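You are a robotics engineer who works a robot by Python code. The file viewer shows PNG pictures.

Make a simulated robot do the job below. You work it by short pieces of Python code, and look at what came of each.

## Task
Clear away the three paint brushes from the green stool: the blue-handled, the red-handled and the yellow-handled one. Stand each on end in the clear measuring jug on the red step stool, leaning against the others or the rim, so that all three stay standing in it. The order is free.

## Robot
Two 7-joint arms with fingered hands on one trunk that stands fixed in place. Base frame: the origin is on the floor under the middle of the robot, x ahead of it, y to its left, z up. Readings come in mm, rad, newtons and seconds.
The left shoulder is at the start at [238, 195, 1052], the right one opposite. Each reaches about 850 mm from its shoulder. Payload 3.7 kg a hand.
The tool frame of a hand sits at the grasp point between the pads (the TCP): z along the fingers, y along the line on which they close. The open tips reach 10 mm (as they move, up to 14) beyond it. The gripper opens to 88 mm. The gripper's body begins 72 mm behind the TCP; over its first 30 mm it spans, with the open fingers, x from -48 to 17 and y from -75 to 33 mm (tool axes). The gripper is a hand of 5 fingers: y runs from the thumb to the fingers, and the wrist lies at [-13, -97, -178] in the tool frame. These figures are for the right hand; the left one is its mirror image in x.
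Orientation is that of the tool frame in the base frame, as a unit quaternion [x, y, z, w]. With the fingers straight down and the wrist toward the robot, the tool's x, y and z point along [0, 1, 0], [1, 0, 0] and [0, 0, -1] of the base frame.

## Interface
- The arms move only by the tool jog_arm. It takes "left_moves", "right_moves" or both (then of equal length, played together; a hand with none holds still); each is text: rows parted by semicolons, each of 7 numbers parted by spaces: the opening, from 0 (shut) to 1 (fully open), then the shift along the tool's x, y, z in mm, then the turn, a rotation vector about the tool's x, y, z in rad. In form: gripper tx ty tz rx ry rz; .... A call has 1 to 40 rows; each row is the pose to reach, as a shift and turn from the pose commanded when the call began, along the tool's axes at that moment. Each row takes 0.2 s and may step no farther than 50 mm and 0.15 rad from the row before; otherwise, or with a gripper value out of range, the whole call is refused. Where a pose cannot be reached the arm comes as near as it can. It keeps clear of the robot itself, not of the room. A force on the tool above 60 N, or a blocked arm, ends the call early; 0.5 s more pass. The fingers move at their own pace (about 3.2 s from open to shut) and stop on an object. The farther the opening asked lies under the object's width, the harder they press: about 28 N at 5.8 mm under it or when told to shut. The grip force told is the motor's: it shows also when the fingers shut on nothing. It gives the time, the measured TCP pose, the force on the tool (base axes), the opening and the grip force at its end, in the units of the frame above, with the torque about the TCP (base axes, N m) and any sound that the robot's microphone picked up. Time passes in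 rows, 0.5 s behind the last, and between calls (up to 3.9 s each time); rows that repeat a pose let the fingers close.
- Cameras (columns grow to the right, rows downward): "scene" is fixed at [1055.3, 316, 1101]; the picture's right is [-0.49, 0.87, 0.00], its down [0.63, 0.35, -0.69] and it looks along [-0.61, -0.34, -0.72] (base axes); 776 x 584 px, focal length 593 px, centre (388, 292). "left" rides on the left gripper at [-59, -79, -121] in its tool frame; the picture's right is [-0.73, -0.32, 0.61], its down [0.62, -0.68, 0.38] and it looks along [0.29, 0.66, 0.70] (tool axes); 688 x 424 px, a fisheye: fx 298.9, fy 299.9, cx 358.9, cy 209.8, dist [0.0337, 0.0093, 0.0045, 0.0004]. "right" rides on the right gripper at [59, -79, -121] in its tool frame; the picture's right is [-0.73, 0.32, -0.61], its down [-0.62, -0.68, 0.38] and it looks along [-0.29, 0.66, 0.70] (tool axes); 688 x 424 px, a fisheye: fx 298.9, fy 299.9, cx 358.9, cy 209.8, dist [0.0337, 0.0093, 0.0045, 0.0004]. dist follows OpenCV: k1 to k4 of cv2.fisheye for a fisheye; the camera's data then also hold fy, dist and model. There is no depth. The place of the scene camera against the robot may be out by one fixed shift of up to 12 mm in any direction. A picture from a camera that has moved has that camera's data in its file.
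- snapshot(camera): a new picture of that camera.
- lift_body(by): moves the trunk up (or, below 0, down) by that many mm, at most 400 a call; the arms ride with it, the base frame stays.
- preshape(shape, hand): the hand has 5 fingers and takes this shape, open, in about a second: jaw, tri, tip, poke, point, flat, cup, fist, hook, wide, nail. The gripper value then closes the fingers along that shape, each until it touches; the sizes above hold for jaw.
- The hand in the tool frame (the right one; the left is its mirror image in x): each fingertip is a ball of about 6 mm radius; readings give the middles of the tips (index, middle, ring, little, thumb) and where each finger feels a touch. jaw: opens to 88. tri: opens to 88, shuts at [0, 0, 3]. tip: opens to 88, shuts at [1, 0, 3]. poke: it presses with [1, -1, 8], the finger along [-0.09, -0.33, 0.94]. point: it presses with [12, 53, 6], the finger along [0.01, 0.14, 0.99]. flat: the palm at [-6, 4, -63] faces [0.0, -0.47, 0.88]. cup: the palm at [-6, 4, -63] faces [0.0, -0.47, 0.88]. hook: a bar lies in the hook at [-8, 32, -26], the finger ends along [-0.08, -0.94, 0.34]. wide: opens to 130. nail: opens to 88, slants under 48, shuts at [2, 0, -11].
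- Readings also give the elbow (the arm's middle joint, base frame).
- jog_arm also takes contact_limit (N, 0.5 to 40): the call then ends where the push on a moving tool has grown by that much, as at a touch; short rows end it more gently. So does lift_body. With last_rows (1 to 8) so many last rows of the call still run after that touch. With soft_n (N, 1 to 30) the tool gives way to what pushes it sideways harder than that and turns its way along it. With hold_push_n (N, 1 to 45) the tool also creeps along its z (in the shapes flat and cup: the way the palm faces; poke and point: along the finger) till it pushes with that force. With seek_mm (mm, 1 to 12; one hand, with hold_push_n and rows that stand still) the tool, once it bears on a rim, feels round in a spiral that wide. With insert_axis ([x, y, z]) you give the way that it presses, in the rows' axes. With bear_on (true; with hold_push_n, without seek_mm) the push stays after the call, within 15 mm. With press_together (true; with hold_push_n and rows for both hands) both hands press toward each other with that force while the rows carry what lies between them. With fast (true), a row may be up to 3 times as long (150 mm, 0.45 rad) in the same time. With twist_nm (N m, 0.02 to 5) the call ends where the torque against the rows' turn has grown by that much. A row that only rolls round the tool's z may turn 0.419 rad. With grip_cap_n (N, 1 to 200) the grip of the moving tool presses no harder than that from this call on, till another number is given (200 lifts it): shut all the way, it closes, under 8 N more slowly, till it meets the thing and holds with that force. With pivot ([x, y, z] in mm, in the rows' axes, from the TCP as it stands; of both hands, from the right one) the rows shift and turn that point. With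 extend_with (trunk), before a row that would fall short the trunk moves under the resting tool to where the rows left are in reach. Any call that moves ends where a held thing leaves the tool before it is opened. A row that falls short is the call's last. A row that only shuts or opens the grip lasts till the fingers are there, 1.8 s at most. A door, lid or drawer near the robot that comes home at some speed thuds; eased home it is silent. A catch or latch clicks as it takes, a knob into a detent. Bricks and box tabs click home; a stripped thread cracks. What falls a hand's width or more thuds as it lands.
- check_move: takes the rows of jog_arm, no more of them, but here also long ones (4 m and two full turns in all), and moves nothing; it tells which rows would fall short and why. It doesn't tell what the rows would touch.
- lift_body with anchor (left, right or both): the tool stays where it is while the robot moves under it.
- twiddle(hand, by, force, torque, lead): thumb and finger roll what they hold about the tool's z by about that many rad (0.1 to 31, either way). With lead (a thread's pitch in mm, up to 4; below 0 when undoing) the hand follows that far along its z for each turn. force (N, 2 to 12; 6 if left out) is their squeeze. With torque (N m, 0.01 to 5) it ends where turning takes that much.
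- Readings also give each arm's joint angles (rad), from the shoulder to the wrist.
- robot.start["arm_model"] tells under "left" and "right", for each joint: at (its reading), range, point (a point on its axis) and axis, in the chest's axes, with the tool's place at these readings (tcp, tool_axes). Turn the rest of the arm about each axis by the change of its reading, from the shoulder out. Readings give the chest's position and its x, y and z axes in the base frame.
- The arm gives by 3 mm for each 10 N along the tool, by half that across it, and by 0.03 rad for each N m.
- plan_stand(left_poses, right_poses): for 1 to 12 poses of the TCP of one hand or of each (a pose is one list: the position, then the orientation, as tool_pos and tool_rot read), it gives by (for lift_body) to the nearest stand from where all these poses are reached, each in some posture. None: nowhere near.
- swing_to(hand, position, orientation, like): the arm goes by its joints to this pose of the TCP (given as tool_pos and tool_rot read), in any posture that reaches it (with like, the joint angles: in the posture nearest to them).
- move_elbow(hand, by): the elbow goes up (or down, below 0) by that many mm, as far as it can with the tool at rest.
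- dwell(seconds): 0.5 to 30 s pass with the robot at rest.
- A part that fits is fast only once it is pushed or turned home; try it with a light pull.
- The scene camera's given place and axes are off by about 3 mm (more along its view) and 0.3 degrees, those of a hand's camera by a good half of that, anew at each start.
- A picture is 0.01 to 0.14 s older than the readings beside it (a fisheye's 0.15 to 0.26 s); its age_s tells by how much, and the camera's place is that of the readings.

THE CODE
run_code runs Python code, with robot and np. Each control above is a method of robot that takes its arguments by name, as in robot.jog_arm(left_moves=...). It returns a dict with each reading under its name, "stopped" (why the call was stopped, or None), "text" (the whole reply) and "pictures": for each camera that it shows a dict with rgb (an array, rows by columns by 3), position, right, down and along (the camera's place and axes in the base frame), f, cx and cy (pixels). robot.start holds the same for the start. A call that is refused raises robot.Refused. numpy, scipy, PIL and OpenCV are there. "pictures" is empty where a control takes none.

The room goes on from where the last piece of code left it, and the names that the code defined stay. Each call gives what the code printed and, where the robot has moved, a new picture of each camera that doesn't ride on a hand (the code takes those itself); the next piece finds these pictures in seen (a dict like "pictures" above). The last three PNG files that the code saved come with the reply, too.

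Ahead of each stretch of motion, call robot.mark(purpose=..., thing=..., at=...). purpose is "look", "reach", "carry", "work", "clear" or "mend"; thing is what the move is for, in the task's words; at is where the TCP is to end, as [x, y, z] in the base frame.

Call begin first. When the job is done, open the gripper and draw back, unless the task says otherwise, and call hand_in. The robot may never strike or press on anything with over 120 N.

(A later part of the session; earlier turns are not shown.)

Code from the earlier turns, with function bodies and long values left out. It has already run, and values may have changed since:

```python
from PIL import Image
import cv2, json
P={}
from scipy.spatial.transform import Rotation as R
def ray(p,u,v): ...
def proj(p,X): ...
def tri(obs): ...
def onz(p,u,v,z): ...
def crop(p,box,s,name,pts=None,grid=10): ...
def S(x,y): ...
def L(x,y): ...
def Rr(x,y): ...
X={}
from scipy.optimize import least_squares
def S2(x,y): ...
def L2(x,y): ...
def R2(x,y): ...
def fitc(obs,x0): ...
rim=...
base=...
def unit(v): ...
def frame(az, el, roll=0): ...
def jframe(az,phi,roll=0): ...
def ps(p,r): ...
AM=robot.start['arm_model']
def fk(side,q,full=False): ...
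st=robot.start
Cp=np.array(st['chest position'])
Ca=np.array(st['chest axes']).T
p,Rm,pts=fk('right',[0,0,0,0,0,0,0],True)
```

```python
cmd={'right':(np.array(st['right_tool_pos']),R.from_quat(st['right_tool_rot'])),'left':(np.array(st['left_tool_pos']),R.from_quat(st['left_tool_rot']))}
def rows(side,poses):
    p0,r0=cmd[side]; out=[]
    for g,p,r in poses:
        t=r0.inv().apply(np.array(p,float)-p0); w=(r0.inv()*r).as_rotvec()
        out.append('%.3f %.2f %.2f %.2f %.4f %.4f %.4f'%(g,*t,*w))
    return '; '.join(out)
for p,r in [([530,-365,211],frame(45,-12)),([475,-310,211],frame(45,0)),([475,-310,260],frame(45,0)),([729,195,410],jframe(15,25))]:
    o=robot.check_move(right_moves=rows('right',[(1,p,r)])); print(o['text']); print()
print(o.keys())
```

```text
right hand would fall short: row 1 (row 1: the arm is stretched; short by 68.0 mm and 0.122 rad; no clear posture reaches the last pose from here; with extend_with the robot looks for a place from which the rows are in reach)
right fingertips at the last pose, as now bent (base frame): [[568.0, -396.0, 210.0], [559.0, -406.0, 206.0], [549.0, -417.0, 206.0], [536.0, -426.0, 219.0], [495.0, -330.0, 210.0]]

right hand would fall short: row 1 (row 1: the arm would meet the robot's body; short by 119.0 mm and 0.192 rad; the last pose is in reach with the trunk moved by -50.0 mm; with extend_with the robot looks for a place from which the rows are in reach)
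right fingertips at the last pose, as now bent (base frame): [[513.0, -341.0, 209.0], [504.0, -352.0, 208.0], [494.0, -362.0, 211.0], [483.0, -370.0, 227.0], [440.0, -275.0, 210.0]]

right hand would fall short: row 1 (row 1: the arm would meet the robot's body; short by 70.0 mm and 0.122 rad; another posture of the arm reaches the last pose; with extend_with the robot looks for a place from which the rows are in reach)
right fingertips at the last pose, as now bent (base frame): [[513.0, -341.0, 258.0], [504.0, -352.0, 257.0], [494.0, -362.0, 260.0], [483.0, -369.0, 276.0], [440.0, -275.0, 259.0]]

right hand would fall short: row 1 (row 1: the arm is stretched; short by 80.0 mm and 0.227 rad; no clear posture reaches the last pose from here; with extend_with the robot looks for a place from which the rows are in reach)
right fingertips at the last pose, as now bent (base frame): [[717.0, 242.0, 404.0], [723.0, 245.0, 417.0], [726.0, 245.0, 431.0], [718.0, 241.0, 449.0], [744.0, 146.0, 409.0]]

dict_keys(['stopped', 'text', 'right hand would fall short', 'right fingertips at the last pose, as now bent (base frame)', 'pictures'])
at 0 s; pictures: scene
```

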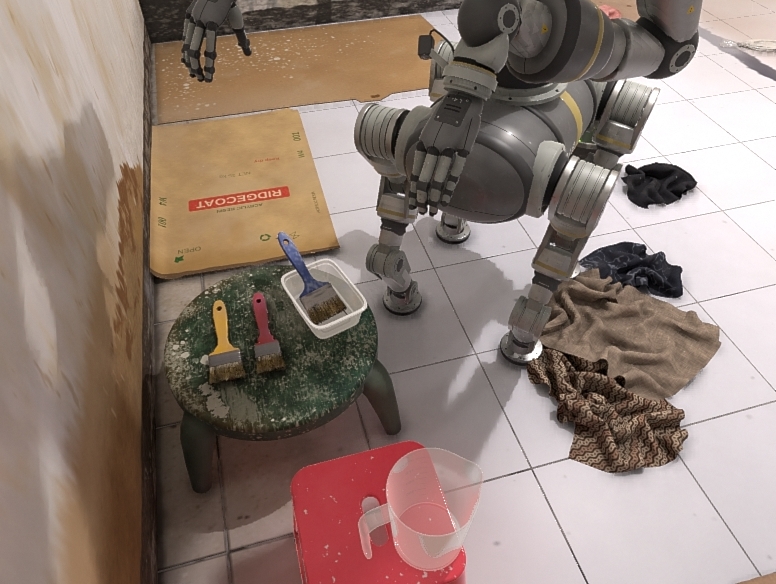

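```python
robot.mark(purpose='reach',thing='paint brushes on the green stool',at=[399,-347,598])
o=robot.lift_body(by=-82); print(o['text'])
P1={c:robot.snapshot(camera=c)['pictures'][c] for c in ('left','right')}
Image.fromarray(P1['left']['rgb']).resize((1376,848),Image.LANCZOS).save('l.png')
Image.fromarray(P1['right']['rgb']).resize((1376,848),Image.LANCZOS).save('r.png')
```

```text
time: 1.6
left_tool_pos: [476.1, 52.4, 560.9]
left_tool_rot: [0.707, 0.707, -0.001, 0.001]
left_wrist_force: [-0.4, 0.3, 0.1]
left_ft_torque: [0.0, 0.02, 0.0]
left_gripper_width: 87.7
left_grip_force: 0.0
left_shape: jaw
left_fingertips: [[-4.8, 48.7, 2.7], [8.0, 49.3, 4.0], [22.8, 50.2, 0.1], [36.4, 48.8, -16.4], [0.6, -50.2, 0.8]]
left_joint angles: [0.195, -0.119, -0.473, 2.423, -0.541, -1.131, 0.234]
left_elbow: [82.0, 143.6, 708.7]
right_tool_pos: [379.2, -348.2, 588.6]
right_tool_rot: [0.706, 0.706, -0.034, -0.034]
right_wrist_force: [0.0, 0.8, -0.5]
right_ft_torque: [0.01, 0.01, -0.04]
right_gripper_width: 87.8
right_grip_force: 0.0
right_shape: jaw
right_fingertips: [[5.7, 48.6, 2.2], [-9.2, 49.8, 3.1], [-22.7, 50.7, 0.1], [-36.0, 47.5, -16.3], [0.4, -49.4, 1.5]]
right_joint angles: [-0.515, 0.62, 0.586, 2.512, 0.532, -0.651, 0.339]
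right_elbow: [28.1, -401.9, 910.9]
trunk travel left (down, up): [0.0, 416.0]
chest position: [270.9, -0.4, 985.9]
chest axes: [[0.5991, 0.0, -0.8007], [0.0, 1.0, 0.0], [0.8007, 0.0, 0.5991]]
the right hand was carried 20.0 mm aside
at 2 s; pictures: scene, l.png, r.png
```

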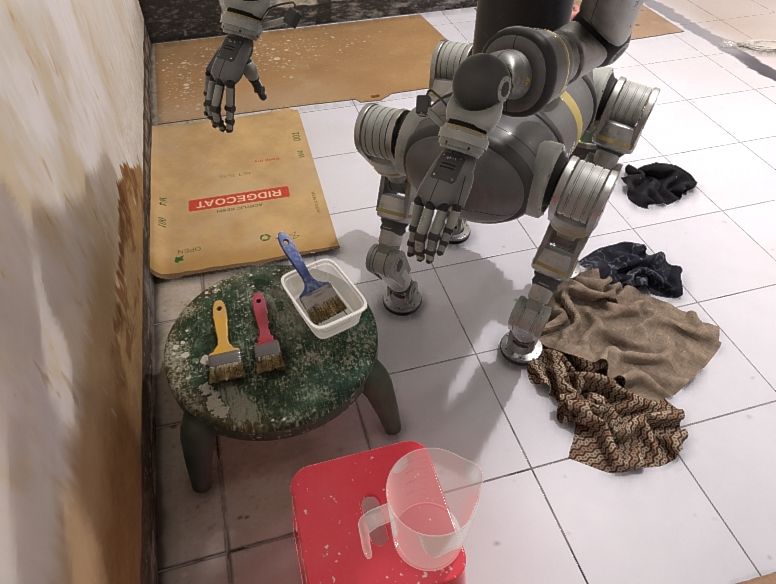

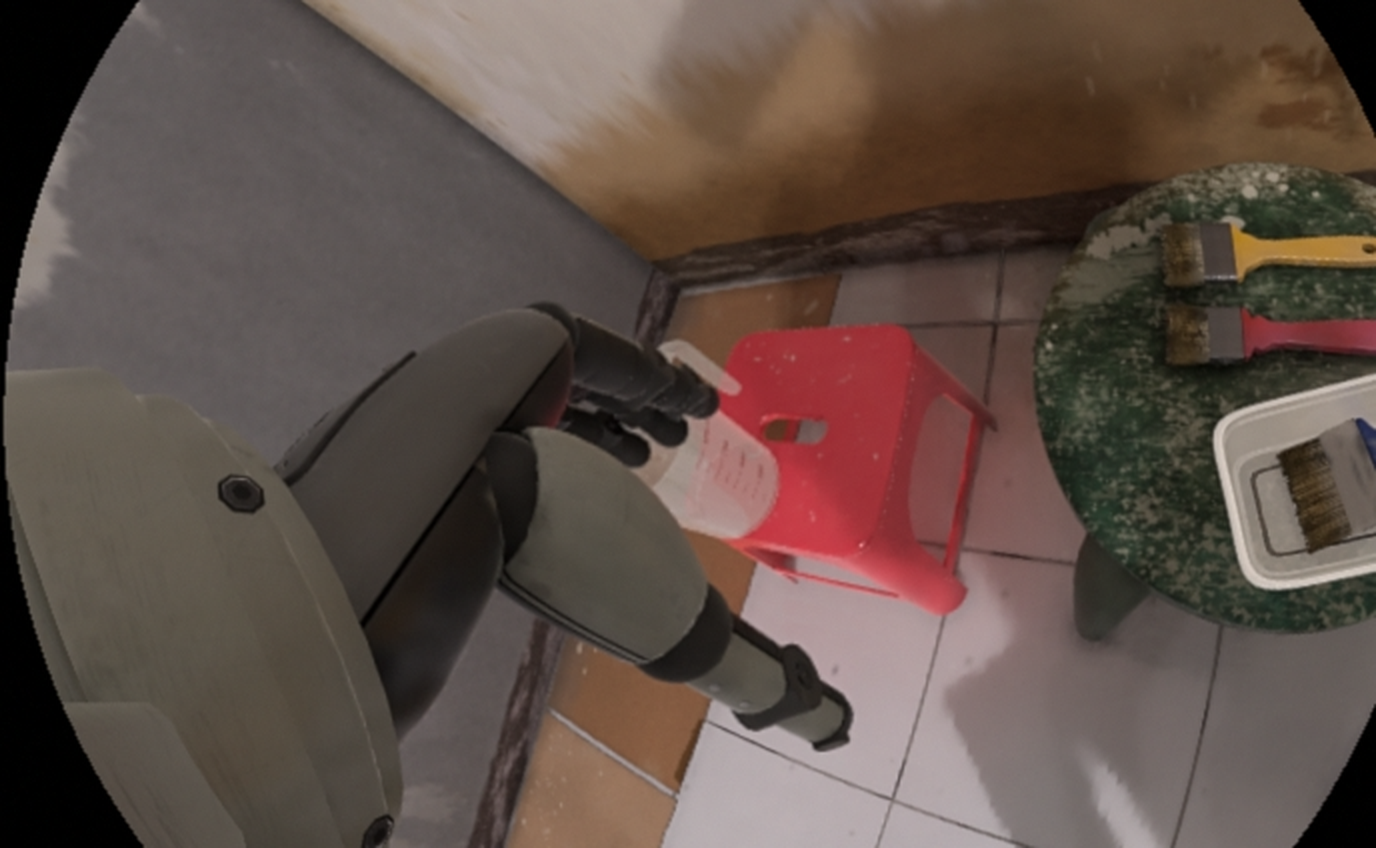

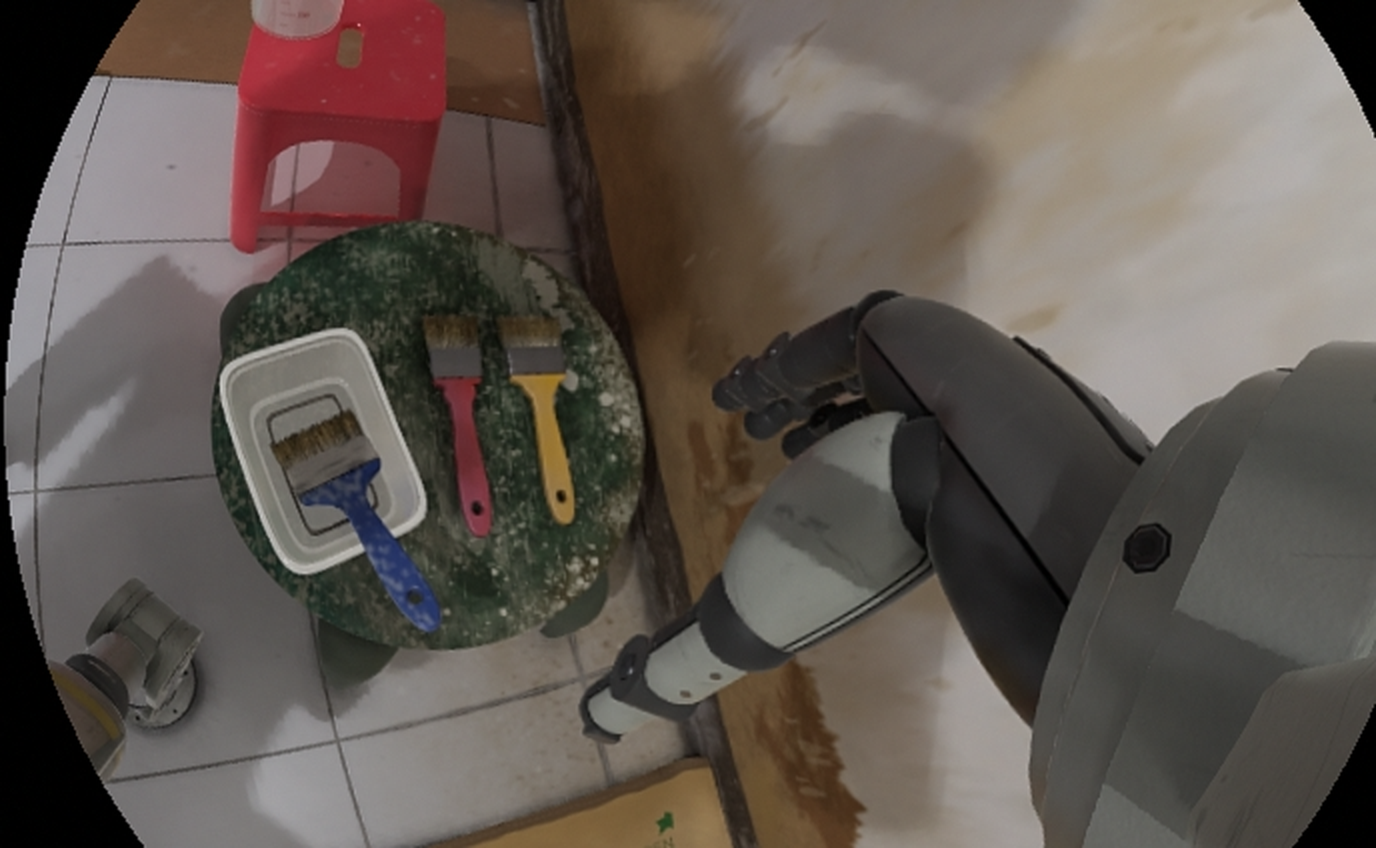

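```python
last=o
def upd(o,reset=()):
    global last,Cp,Ca
    last=o; Cp=np.array(o['chest position']); Ca=np.array(o['chest axes']).T
    for s in reset: cmd[s]=(np.array(o[s+'_tool_pos']),R.from_quat(o[s+'_tool_rot']))
upd(o,('left','right'))
def wrist(side,p,r): return np.array(p,float)+r.apply([-13 if side=='right' else 13,-97,-178])
def sh(side): return Cp+Ca@np.array([20,-195 if side=='right' else 195,0])
def dist(side,p,r): return round(float(np.linalg.norm(wrist(side,p,r)-sh(side))))
def ik(side,p,r,q0,w=0.02):
    rg=np.array(AM[side]['range']); Rm=r.as_matrix(); q0=np.clip(q0,rg[:,0]+1e-3,rg[:,1]-1e-3)
    def f(q):
        a,b=fk(side,q); return np.r_[(Cp+Ca@a-p)/100,cv2.Rodrigues(Ca@b@Rm.T)[0].ravel()*2,w*(q-q0)]
    s=least_squares(f,q0,bounds=(rg[:,0],rg[:,1])); return s.x,float(np.linalg.norm(s.fun[:6])*100)
print(sh('right'))
for th in (0,6,12,20,30): print('yellow',th,dist('right',[530,-367,212],frame(44.5,-th)),'red',dist('right',[474,-311,212],frame(44.5,-th)))
for roll in (0,-10,10):
  for az in (-20,0,15,30,50):
    print(roll,az,[dist('right',[729,195,412],jframe(az,ph,roll)) for ph in (0,10,20,30,40)])
for p,r in [([530,-365,212],frame(45,-12)),([530,-365,212],frame(45,0)),([475,-310,212],frame(45,-12)),([729,195,412],jframe(15,20)),([729,195,412],jframe(15,25)),([729,195,412],jframe(15,35))]:
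    o=robot.check_move(right_moves=rows('right',[(1,p,r)])); print(dist('right',p,r),o['text'].split('\n')[0], ps(p,r)['by']); q,e=ik('right',p,r,np.array(last['right_joint angles'])); print(q.round(2),e)
```

```text
[ 282.882 -195.4    969.886]
yellow 0 614 red 594
yellow 6 616 red 595
yellow 12 619 red 599
yellow 20 628 red 607
yellow 30 643 red 623
0 -20 [698, 675, 655, 638, 626]
0 0 [674, 652, 634, 620, 613]
0 15 [670, 648, 631, 620, 615]
0 30 [678, 657, 641, 631, 628]
0 50 [706, 686, 670, 661, 658]
-10 -20 [687, 665, 647, 632, 622]
-10 0 [663, 642, 626, 616, 611]
-10 15 [658, 638, 624, 616, 614]
-10 30 [665, 646, 633, 626, 627]
-10 50 [692, 674, 662, 655, 656]
10 -20 [711, 687, 665, 646, 631]
10 0 [688, 664, 643, 627, 616]
10 15 [684, 660, 640, 625, 617]
10 30 [692, 668, 649, 636, 629]
10 50 [719, 697, 679, 666, 659]
619 right hand would fall short: row 1 (row 1: the arm would meet the robot's body; short by 9.0 mm and 0.017 rad; another posture of the arm reaches the last pose; with extend_with the robot looks for a place from which the rows are in reach) None
[ 0.83  0.1   0.37  0.73  0.36 -0.02  0.18] 0.12143141262318444
614 every row is in reach None
[ 0.98 -0.12  0.91  0.79 -0.17 -0.09 -0.  ] 0.16677829643116032
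599 right hand would fall short: row 1 (row 1: the arm would meet the robot's body; short by 36.0 mm and 0.07 rad; another posture of the arm reaches the last pose; with extend_with the robot looks for a place from which the rows are in reach) None
[ 0.67 -0.06  0.45  0.93  0.31 -0.01  0.12] 0.08494570020474163
631 right hand would fall short: row 1 (row 1: joint 4 at its end (1 is at the shoulder); short by 659.0 mm and 2.112 rad; no clear posture reaches the last pose from here; with extend_with the robot looks for a place from which the rows are in reach) None
[ 1.27 -0.25 -0.68  0.57 -0.64  0.37 -0.78] 0.24577631959806556
625 right hand would fall short: row 1 (row 1: joint 4 at its end (1 is at the shoulder); short by 659.0 mm and 2.077 rad; no clear posture reaches the last pose from here; with extend_with the robot looks for a place from which the rows are in reach) None
[ 1.3  -0.19 -0.85  0.66 -0.64  0.24 -0.55] 0.15948025878659797
617 right hand would fall short: row 1 (row 1: joint 4 at its end (1 is at the shoulder); short by 658.0 mm and 2.007 rad; another posture of the arm reaches the last pose; with extend_with the robot looks for a place from which the rows are in reach) None
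[ 1.48 -0.09 -1.32  0.76 -0.28  0.04 -0.32] 0.14662151686765387
at 2 s; pictures: scene
```

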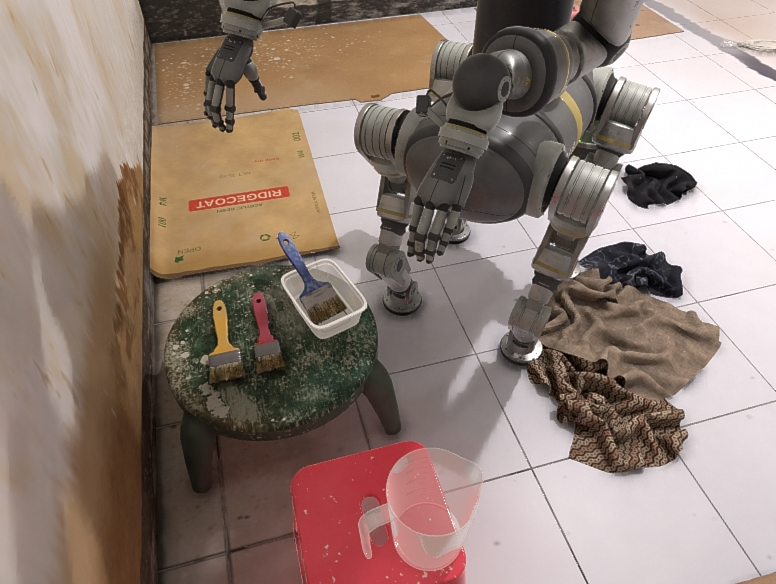

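```python
def chk(Rp=None,Lp=None,pr=True):
    kw={}
    if Rp: kw['right_moves']=rows('right',Rp)
    if Lp:
        if Rp: Lp=Lp+[Lp[-1]]*(len(Rp)-len(Lp))
        kw['left_moves']=rows('left',Lp)
    try: t=robot.check_move(**kw)['text']
    except robot.Refused as e: t='REFUSED '+str(e)
    t=' | '.join(l.replace('; with extend_with the robot looks for a place from which the rows are in reach','') for l in t.split('\n') if 'fingertips' not in l)
    if pr: print(t)
    return t
Lpark=[(1,[520,430,600],frame(90,0))]
chk(None,Lpark)
J=np.array([729,195,0.])
def jpos(az,a,z,b=0):
    c,s=np.cos(np.radians(az)),np.sin(np.radians(az)); return J+[a*c-b*s,a*s+b*c,z]
for nm,g,fr in [('blue',[363,-306,287],frame(65,0)),('yel',[530,-367,212],frame(44.5,-12)),('red',[474,-311,212],frame(44.5,-12))]:
  for az,a,ph in [(15,-45,45),(15,-30,28),(15,-15,26),(15,0,30),(15,20,35),(15,0,15)]:
    g=np.array(g,float)
    path=[(1,g+[0,0,100],fr),(1,g,fr),(1,g+[0,0,120],fr),(1,[620,-100,520],jframe(25,60)),(1,jpos(az,a-10,580),jframe(az,ph)),(1,jpos(az,a,403),jframe(az,ph))]
    print(nm,az,a,ph,dist('right',*path[-1][1:]),end=' '); chk(path,Lpark)
```

```text
left hand would fall short: row 1 (row 1: joint 4 at its end (1 is at the shoulder); short by 311.0 mm and 0.0 rad; another posture of the arm reaches the last pose)
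blue 15 -45 45 592 left hand would fall short: row 1, 2 (row 1: joint 4 at its end (1 is at the shoulder); short by 311.0 mm and 0.0 rad; another posture of the arm reaches the last pose) | right hand would fall short: row 1, 2, 3, 4, 5, 6 (row 1: the arm would meet the robot's body; short by 24.0 mm and 0.052 rad; another posture of the arm reaches the last pose)
blue 15 -30 28 611 left hand would fall short: row 1, 2 (row 1: joint 4 at its end (1 is at the shoulder); short by 311.0 mm and 0.0 rad; another posture of the arm reaches the last pose) | right hand would fall short: row 1, 2, 3, 4, 5, 6 (row 1: the arm would meet the robot's body; short by 24.0 mm and 0.052 rad; no clear posture reaches the last pose from here)
blue 15 -15 26 622 left hand would fall short: row 1, 2 (row 1: joint 4 at its end (1 is at the shoulder); short by 311.0 mm and 0.0 rad; another posture of the arm reaches the last pose) | right hand would fall short: row 1, 2, 3, 4, 5, 6 (row 1: the arm would meet the robot's body; short by 24.0 mm and 0.052 rad; no clear posture reaches the last pose from here)
blue 15 0 30 627 left hand would fall short: row 1, 2 (row 1: joint 4 at its end (1 is at the shoulder); short by 311.0 mm and 0.0 rad; another posture of the arm reaches the last pose) | right hand would fall short: row 1, 2, 3, 4, 5, 6 (row 1: the arm would meet the robot's body; short by 24.0 mm and 0.052 rad; no clear posture reaches the last pose from here)
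blue 15 20 35 636 left hand would fall short: row 1, 2 (row 1: joint 4 at its end (1 is at the shoulder); short by 311.0 mm and 0.0 rad; another posture of the arm reaches the last pose) | right hand would fall short: row 1, 2, 3, 4, 5, 6 (row 1: the arm would meet the robot's body; short by 24.0 mm and 0.052 rad; another posture of the arm reaches the last pose)
blue 15 0 15 646 left hand would fall short: row 1, 2 (row 1: joint 4 at its end (1 is at the shoulder); short by 311.0 mm and 0.0 rad; another posture of the arm reaches the last pose) | right hand would fall short: row 1, 2, 3, 4, 5, 6 (row 1: the arm would meet the robot's body; short by 24.0 mm and 0.052 rad; no clear posture reaches the last pose from here)
yel 15 -45 45 592 left hand would fall short: row 1, 2 (row 1: joint 4 at its end (1 is at the shoulder); short by 311.0 mm and 0.0 rad; another posture of the arm reaches the last pose)
yel 15 -30 28 611 left hand would fall short: row 1, 2 (row 1: joint 4 at its end (1 is at the shoulder); short by 311.0 mm and 0.0 rad; another posture of the arm reaches the last pose)
yel 15 -15 26 622 left hand would fall short: row 1, 2 (row 1: joint 4 at its end (1 is at the shoulder); short by 311.0 mm and 0.0 rad; another posture of the arm reaches the last pose)
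yel 15 0 30 627 left hand would fall short: row 1, 2 (row 1: joint 4 at its end (1 is at the shoulder); short by 311.0 mm and 0.0 rad; another posture of the arm reaches the last pose)
yel 15 20 35 636 left hand would fall short: row 1, 2 (row 1: joint 4 at its end (1 is at the shoulder); short by 311.0 mm and 0.0 rad; another posture of the arm reaches the last pose)
yel 15 0 15 646 left hand would fall short: row 1, 2 (row 1: joint 4 at its end (1 is at the shoulder); short by 311.0 mm and 0.0 rad; another posture of the arm reaches the last pose) | right hand would fall short: row 6 (row 6: the arm is stretched; short by 8.0 mm and 0.0 rad; no clear posture reaches the last pose from here)
red 15 -45 45 592 left hand would fall short: row 1, 2 (row 1: joint 4 at its end (1 is at the shoulder); short by 311.0 mm and 0.0 rad; another posture of the arm reaches the last pose) | right hand would fall short: row 2 (row 2: the arm would meet the robot's body; short by 33.0 mm and 0.0 rad; another posture of the arm reaches the last pose)
red 15 -30 28 611 left hand would fall short: row 1, 2 (row 1: joint 4 at its end (1 is at the shoulder); short by 311.0 mm and 0.0 rad; another posture of the arm reaches the last pose) | right hand would fall short: row 2 (row 2: the arm would meet the robot's body; short by 33.0 mm and 0.0 rad; no clear posture reaches the last pose from here)
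red 15 -15 26 622 left hand would fall short: row 1, 2 (row 1: joint 4 at its end (1 is at the shoulder); short by 311.0 mm and 0.0 rad; another posture of the arm reaches the last pose) | right hand would fall short: row 2 (row 2: the arm would meet the robot's body; short by 33.0 mm and 0.0 rad; no clear posture reaches the last pose from here)
red 15 0 30 627 left hand would fall short: row 1, 2 (row 1: joint 4 at its end (1 is at the shoulder); short by 311.0 mm and 0.0 rad; another posture of the arm reaches the last pose) | right hand would fall short: row 2 (row 2: the arm would meet the robot's body; short by 33.0 mm and 0.0 rad; no clear posture reaches the last pose from here)
red 15 20 35 636 left hand would fall short: row 1, 2 (row 1: joint 4 at its end (1 is at the shoulder); short by 311.0 mm and 0.0 rad; another posture of the arm reaches the last pose) | right hand would fall short: row 2 (row 2: the arm would meet the robot's body; short by 33.0 mm and 0.0 rad; another posture of the arm reaches the last pose)
red 15 0 15 646 left hand would fall short: row 1, 2 (row 1: joint 4 at its end (1 is at the shoulder); short by 311.0 mm and 0.0 rad; another posture of the arm reaches the last pose) | right hand would fall short: row 2, 6 (row 2: the arm would meet the robot's body; short by 33.0 mm and 0.0 rad; no clear posture reaches the last pose from here)
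at 2 s; pictures: scene
```

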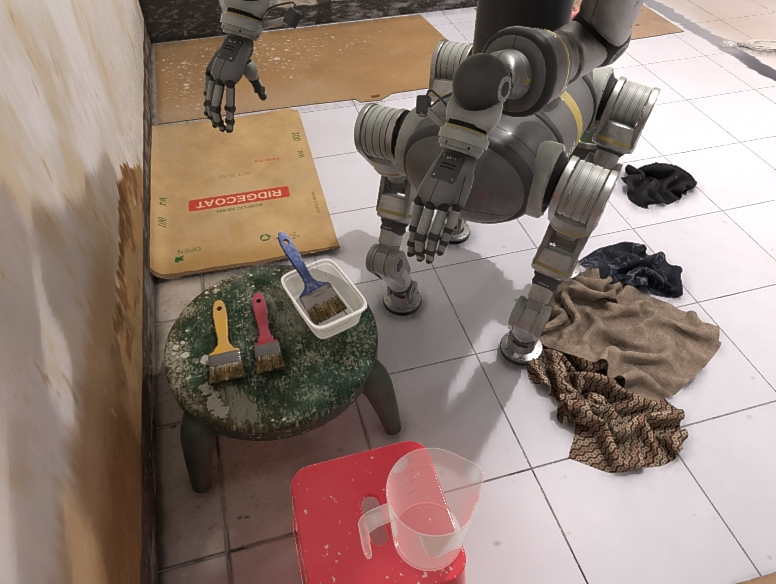

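```python
def sym(uvR,uvL):
    f=lambda q: np.r_[proj(P['scene'],[q[0],-q[1],q[2]])-uvR,proj(P['scene'],q)-uvL]
    s=least_squares(f,[200,150,400]); return s.x.round(),s.fun.round()
print('hip',sym([380,134],[583,192]),'knee',sym([388,262],[530,315]),'foot',sym([403,303],[521,348]))
for g,az in [([362,-309,292],65),([468,-317,212],44.5)]:
  g=np.array(g,float)
  for th in (-10,0,13):
    for roll in (0,):
        fr=frame(az,-th,roll)
        print(g,th,roll,wrist('right',g,fr).round(),dist('right',g,fr),end=' '); chk([(1,g+[0,0,100],fr),(1,g+[0,0,50],fr),(1,g,fr)])
g=np.array([362,-309,292.]); fr=frame(65,-13)
for via in [([450,-420,400],frame(45,-13)),([400,-450,350],frame(65,-13)),([500,-350,300],frame(65,-13)),([450,-300,450],frame(100,-40))]:
    print(via[0],end=' '); chk([(1,*via),(1,g+[0,0,50],fr),(1,g,fr)])
for roll in (-20,-10,10,20):
    fr=frame(65,-13,roll); print(roll,wrist('right',g,fr).round(),end=' '); chk([(1,g+[0,0,100],fr),(1,g+[0,0,50],fr),(1,g,fr)])
```

```text
hip (array([164., 201., 482.]), array([ 0., -1., -0.,  1.])) knee (array([187., 170., 170.]), array([ 0., -1., -0.,  1.])) foot (array([127., 159., -16.]), array([ 1., -1., -0.,  1.]))
[ 362. -309.  292.] -10 0 [ 282. -252.  470.] 503 right hand would fall short: row 1, 2, 3 (row 1: the arm would meet the robot's body; short by 40.0 mm and 0.087 rad; no clear posture reaches the last pose from here; it does with the tool turned by [0.105, 0.227, -0.052] rad about the base axes)
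[ 362. -309.  292.] 0 0 [ 269. -280.  470.] 507 right hand would fall short: row 1, 2, 3 (row 1: the arm would meet the robot's body; short by 21.0 mm and 0.052 rad; no clear posture reaches the last pose from here; it does with the tool turned by [0.105, 0.244, 0.0] rad about the base axes)
[ 362. -309.  292.] 13 0 [ 252. -316.  463.] 522 right hand would fall short: row 1, 2, 3 (row 1: the arm would meet the robot's body; short by 39.0 mm and 0.087 rad; no clear posture reaches the last pose from here; it does with the tool turned by [0.105, 0.227, 0.052] rad about the base axes)
[ 468. -317.  212.] -10 0 [ 413. -235.  390.] 596 every row is in reach
[ 468. -317.  212.] 0 0 [ 391. -257.  390.] 593 every row is in reach
[ 468. -317.  212.] 13 0 [ 362. -285.  383.] 599 right hand would fall short: row 3 (row 3: the arm would meet the robot's body; short by 25.0 mm and 0.0 rad; another posture of the arm reaches the last pose)
[450, -420, 400] right hand would fall short: row 2, 3 (row 2: the arm would meet the robot's body; short by 6.0 mm and 0.017 rad; no clear posture reaches the last pose from here; it does with the tool turned by [0.105, 0.227, 0.052] rad about the base axes)
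[400, -450, 350] right hand would fall short: row 2, 3 (row 2: the arm would meet the robot's body; short by 9.0 mm and 0.0 rad; no clear posture reaches the last pose from here; it does with the tool turned by [0.105, 0.227, 0.052] rad about the base axes)
[500, -350, 300] right hand would fall short: row 2, 3 (row 2: the arm would meet the robot's body; short by 5.0 mm and 0.0 rad; no clear posture reaches the last pose from here; it does with the tool turned by [0.105, 0.227, 0.052] rad about the base axes)
[450, -300, 450] right hand would fall short: row 2, 3 (row 2: the arm would meet the robot's body; short by 10.0 mm and 0.052 rad; no clear posture reaches the last pose from here; it does with the tool turned by [0.105, 0.227, 0.052] rad about the base axes)
-20 [ 206. -284.  420.] right hand would fall short: row 1, 2, 3 (row 1: the arm would meet the robot's body; short by 84.0 mm and 0.297 rad; no clear posture reaches the last pose from here; it does with the tool turned by [0.209, 0.471, 0.122] rad about the base axes)
-10 [ 227. -299.  443.] right hand would fall short: row 1, 2, 3 (row 1: the arm would meet the robot's body; short by 70.0 mm and 0.209 rad; no clear posture reaches the last pose from here; it does with the tool turned by [0.105, 0.227, 0.052] rad about the base axes)
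10 [ 280. -332.  476.] every row is in reach
20 [ 310. -349.  484.] every row is in reach
at 2 s; pictures: scene
```

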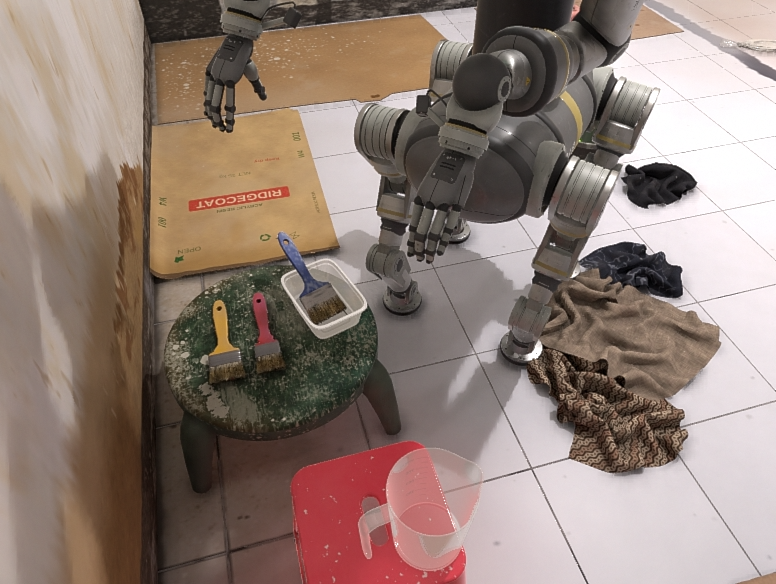

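```python
bax=unit((X['b_fer_out']+X['b_fer_in'])/2-X['b_hole']); print(bax,np.degrees(np.arctan2(bax[1],bax[0])),np.degrees(np.arcsin(bax[2])))
def bframe(th,roll,az=65): return R.from_rotvec(bax*np.radians(roll))*frame(az,-th)
g=np.array([363,-309,290.])
for th in (5,13,20):
  for az,roll in ((65,4),(65,7),(65,10),(61,5)):
    fr=bframe(th,roll,az); print(th,az,roll,wrist('right',g,fr).round(),end=' '); chk([(1,g+[15,-25,110],fr),(1,g-fr.apply([0,0,45]),fr),(1,g,fr)])
for p,az in [([560,400,520],90),([520,420,480],70),([600,430,520],60),([480,380,500],80)]:
    print(p,az,end=' '); chk(None,[(1,[540,200,530],frame(90,0)),(1,p,frame(az,0))])
```

```text
[ 0.3713048   0.8011259  -0.46939326] 65.13328089316936 -27.994919086342684
5 65 4 [ 274. -295.  472.] every row is in reach
5 65 7 [ 282. -297.  476.] every row is in reach
5 65 10 [ 290. -299.  479.] every row is in reach
5 61 5 [ 278. -289.  473.] every row is in reach
13 65 4 [ 262. -317.  466.] every row is in reach
13 65 7 [ 270. -318.  470.] every row is in reach
13 65 10 [ 277. -319.  474.] every row is in reach
13 61 5 [ 265. -309.  468.] every row is in reach
20 65 4 [ 253. -335.  459.] every row is in reach
20 65 7 [ 259. -335.  463.] every row is in reach
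20 65 10 [ 266. -336.  466.] every row is in reach
20 61 5 [ 254. -327.  460.] every row is in reach
[560, 400, 520] 90 every row is in reach
[520, 420, 480] 70 every row is in reach
[600, 430, 520] 60 every row is in reach
[480, 380, 500] 80 every row is in reach
at 2 s; pictures: scene
```

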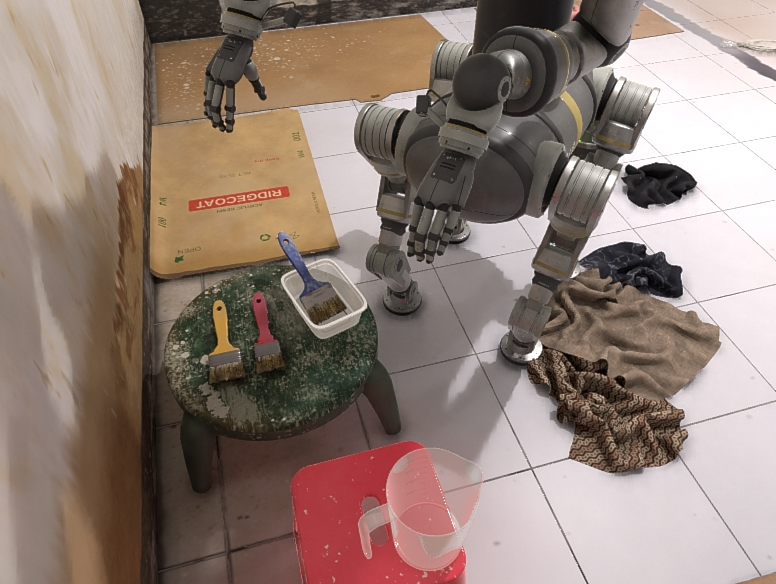

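```python
from scipy.interpolate import PchipInterpolator
def path(side,way,g0,vmax=42,wmax=0.125,n=None):
    """way: list of (g,p,r). smooth eased rows through the waypoints"""
    p0,r0=cmd[side]; W=[(g0,p0,r0)]+list(way)
    rm=W[len(W)//2][2]
    V=np.array([np.r_[g,np.array(p,float),(rm.inv()*r).as_rotvec()] for g,p,r in W])
    d=[max(np.linalg.norm(V[i+1,1:4]-V[i,1:4])/vmax,(W[i][2].inv()*W[i+1][2]).magnitude()/wmax,1e-3) for i in range(len(W)-1)]
    s=np.r_[0,np.cumsum(d)]; f=PchipInterpolator(s,V)
    N=n or max(2,int(np.ceil(s[-1]+2)))
    while True:
        v=np.minimum(1,np.minimum(np.arange(1,N+1),np.arange(N,0,-1))/3.0); u=np.cumsum(v)/v.sum()*s[-1]
        out=[(float(np.clip(x[0],0,1)),x[1:4],rm*R.from_rotvec(x[4:])) for x in f(u)]
        A=[(g0,p0,r0)]+out
        ok=all(np.linalg.norm(A[i+1][1]-A[i][1])<49 and (A[i][2].inv()*A[i+1][2]).magnitude()<0.147 for i in range(N))
        if ok or n: return out
        N+=1
def show(o,sides=('right',)):
    print('t',o['time'],'stopped',o['stopped'])
    for s in sides:
        for k in ('tool_pos','wrist_force','ft_torque','gripper_width','grip_force','fingertips','joint angles','elbow'): print(' ',s,k,o.get(s+'_'+k))
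        print('  err',(np.array(o[s+'_tool_pos'])-cmd[s][0]).round(1),round((cmd[s][1].inv()*R.from_quat(o[s+'_tool_rot'])).magnitude(),3))
    for l in o['text'].split('\n'):
        if not l.startswith(('left_','right_','time','chest axes','trunk')) or 'touch' in l or 'mean' in l: print(' ',l)
def go(Rp=None,Lp=None,**kw):
    if Rp: kw['right_moves']=rows('right',Rp)
    if Lp: kw['left_moves']=rows('left',Lp)
    o=robot.jog_arm(**kw)
    if Rp: cmd['right']=(np.array(Rp[-1][1],float),Rp[-1][2])
    if Lp: cmd['left']=(np.array(Lp[-1][1],float),Lp[-1][2])
    sides=[s for s,p in (('right',Rp),('left',Lp)) if p]
    show(o,sides); upd(o,sides if o['stopped'] else ()); return o
def camat(side,p,r):
    sg=-1 if side=='left' else 1; c=dict(P[side]); r0=R.from_quat(st[side+'_tool_rot']); T=r*r0.inv()
    c['position']=np.array(p)+T.apply(P[side]['position']-np.array(st[side+'_tool_pos']))
    for k in('right','down','along'): c[k]=T.apply(P[side][k])
    return c
Lp_,Lr_=np.array([680,455,500.]),frame(40,0,-12)
c=camat('left',Lp_,Lr_); print(c['position'].round(),[proj(c,[729,195,z]).round() for z in (235,380,450,560)],proj(c,[520,-330,210]).round())
Lway=[(1,[560,220,540],frame(75,0,-4)),(1,Lp_,Lr_)]
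fb=bframe(11,6); gb=np.array([364,-310,291.])
Rway=[(0.8,gb+[25,-40,160],bframe(6,5,72)),(0.62,gb-fb.apply([0,0,55]),fb)]
pl=path('left',Lway,1); pr=path('right',Rway,1,n=len(pl)); print(len(pl)); chk(pr,pl)
chk(Rway+[(1,gb,fb),(1,gb+[10,-10,90],fb),(1,[560,-150,540],jframe(30,60)),(1,jpos(8,5,580),jframe(8,36)),(1,jpos(8,18,407),jframe(8,34))],Lway); print(dist('right',jpos(8,18,407),jframe(8,34)))
```

```text
[570. 497. 602.] [array([504., 177.]), array([463., 112.]), array([435.,  72.]), array([375.,  -2.])] [582.   7.]
13
every row is in reach
every row is in reach
630
at 2 s; pictures: scene
```

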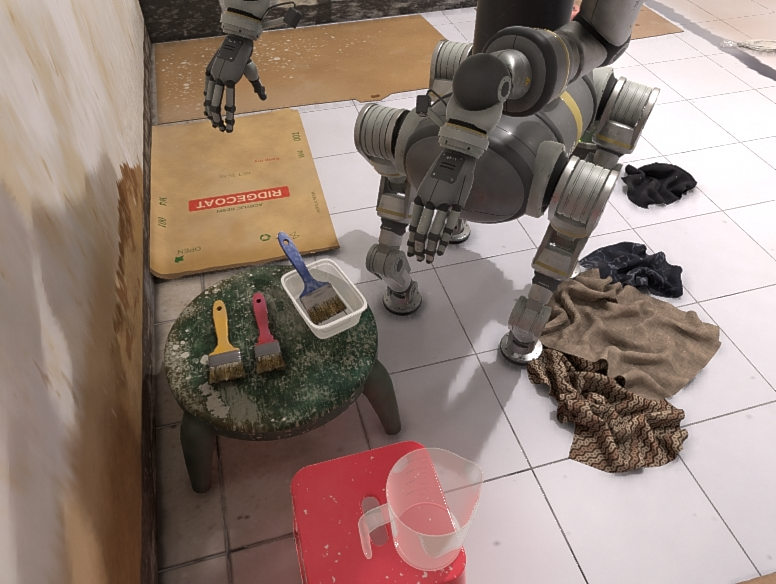

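```python
Lp_,Lr_=np.array([690,445,470.]),frame(42,14,-14)
c=camat('left',Lp_,Lr_); print(c['position'].round(),[proj(c,[729,195,z]).round() for z in (235,380,450,560)],proj(c,[520,-330,210]).round())
Lway=[(1,[560,230,535],frame(75,3,-4)),(1,Lp_,Lr_)]
pl=path('left',Lway,1); pr=path('right',Rway,1,n=len(pl))
if chk(pr,pl).startswith('every'):
    robot.mark(purpose='reach',thing='blue-handled paint brush',at=list(gb))
    go(pr,pl)
    def snap(*cs): return {c:robot.snapshot(camera=c)['pictures'][c] for c in (cs or ('left','right','scene'))}
    def big(p,n): Image.fromarray(p['rgb']).resize((1376,848),Image.LANCZOS).save(n)
    P2=snap(); big(P2['left'],'l.png'); big(P2['right'],'r.png')
```

```text
[595. 503. 579.] [array([489., 209.]), array([465., 131.]), array([447.,  82.]), array([407.,  -9.])] [596.  67.]
every row is in reach
t 4.8 stopped None
  right tool_pos [361.0, -320.4, 342.6]
  right wrist_force [0.6, 0.5, 0.3]
  right ft_torque [-0.02, -0.02, -0.02]
  right gripper_width 56.2
  right grip_force 0.1
  right fingertips [[4.8, 32.3, 4.8], [-9.9, 32.7, 2.4], [-22.7, 33.9, -0.1], [-36.0, 34.5, -10.4], [0.4, -33.9, 2.7]]
  right joint angles [0.056, 0.222, 0.178, 1.717, 0.304, -0.318, 0.422]
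  right elbow [49.5, -273.1, 740.5]
  err [-2.6  1.1 -2.2] 0.011
  left tool_pos [689.6, 446.4, 472.1]
  left wrist_force [-0.7, -0.9, -0.7]
  left ft_torque [-0.05, 0.02, -0.01]
  left gripper_width 87.7
  left grip_force 0.1
  left fingertips [[-4.8, 48.7, 2.7], [8.0, 49.3, 4.0], [22.8, 50.2, 0.1], [36.4, 48.8, -16.4], [0.6, -50.2, 0.8]]
  left joint angles [1.379, 0.768, -0.318, 0.567, 1.906, -1.306, -1.623]
  left elbow [413.6, 418.5, 761.8]
  err [-0.4  1.4  2.1] 0.003
  left joints allow a turn about the tool's z of: [0.0, -0.873]
  right joints allow a turn about the tool's z of: [0.0, -5.061]
  chest position: [270.9, -0.4, 986.0]
at 5 s; pictures: scene, l.png, r.png
```

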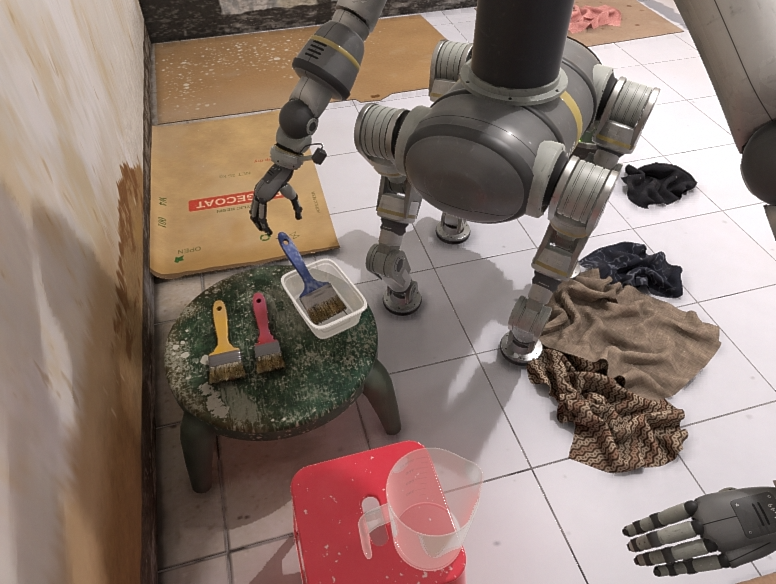

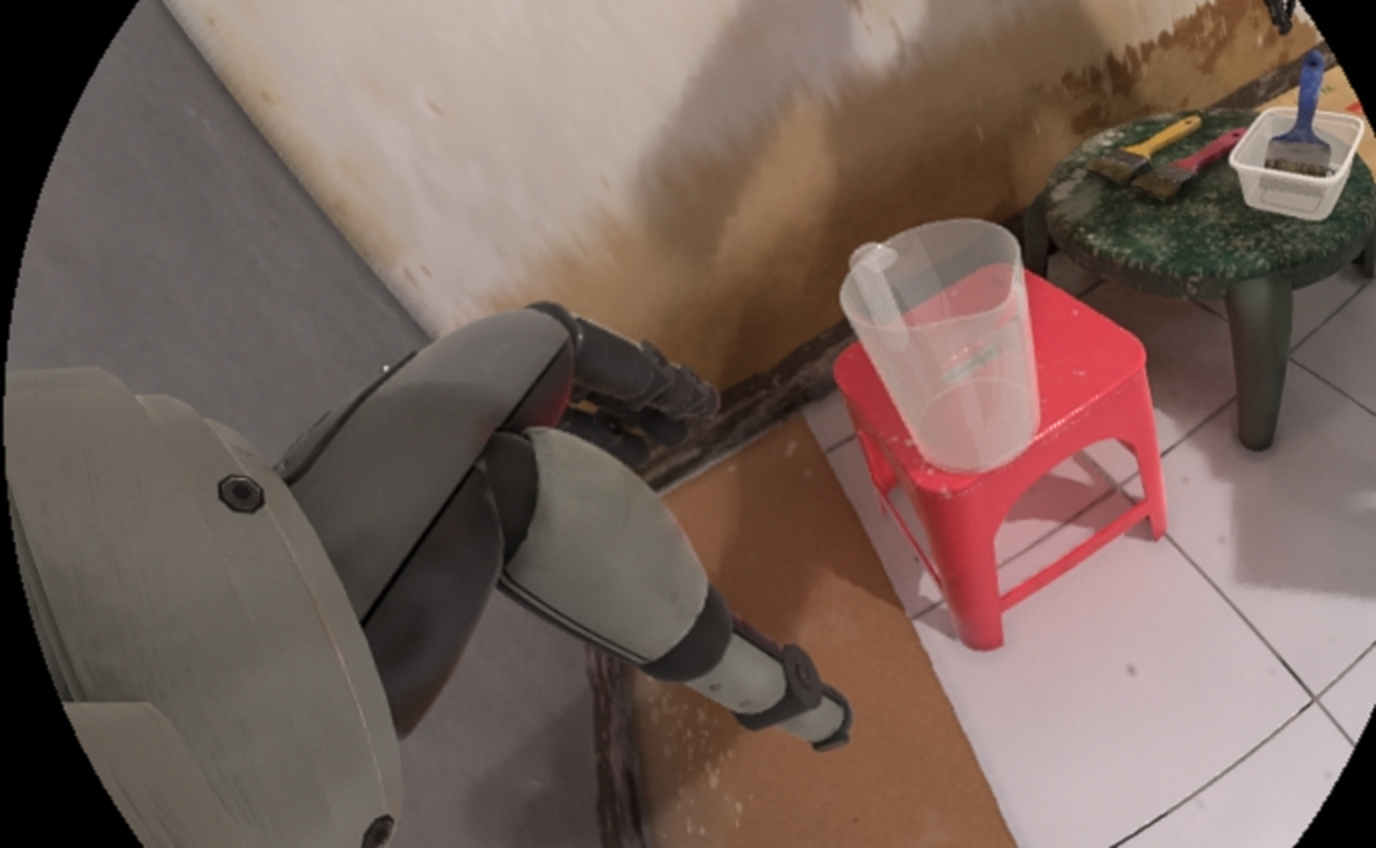

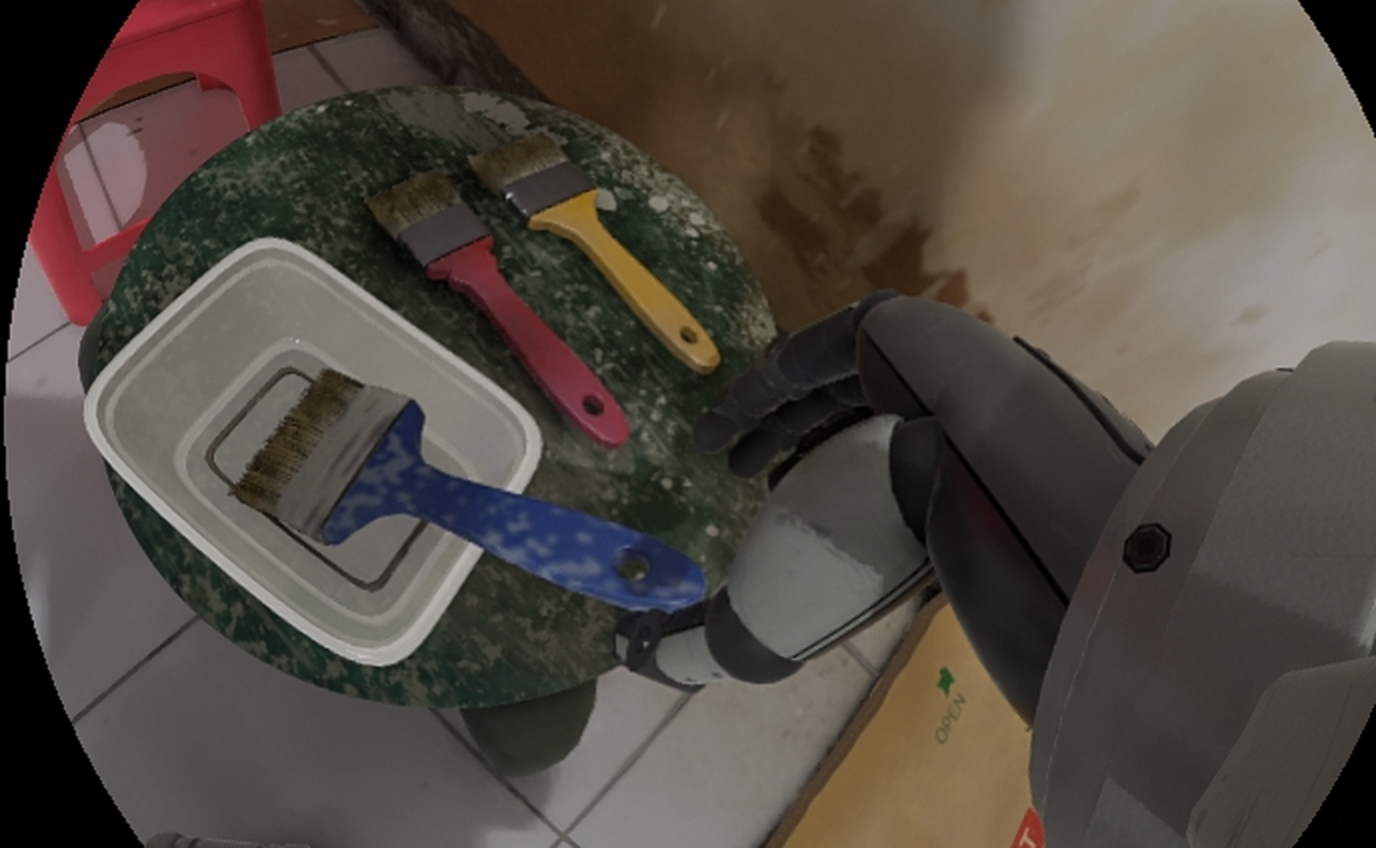

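```python
P2=snap()
crop(P2['right'],(195,215,365,335),8,'r.png',[X['b_hole'],X['b_end'],gb])
crop(P2['right'],(175,60,370,235),7,'r2.png',[X[k] for k in X if k[0] in 'yr']+[X['spot']])
circ=lambda z,r:[[729+r*np.cos(t),195+r*np.sin(t),z] for t in np.linspace(0,6.28,30)]
crop(P2['left'],(400,90,560,250),6,'l.png',circ(380,59)+circ(233,48.5))
```

```text
at 5 s; pictures: r.png, r2.png, l.png
```

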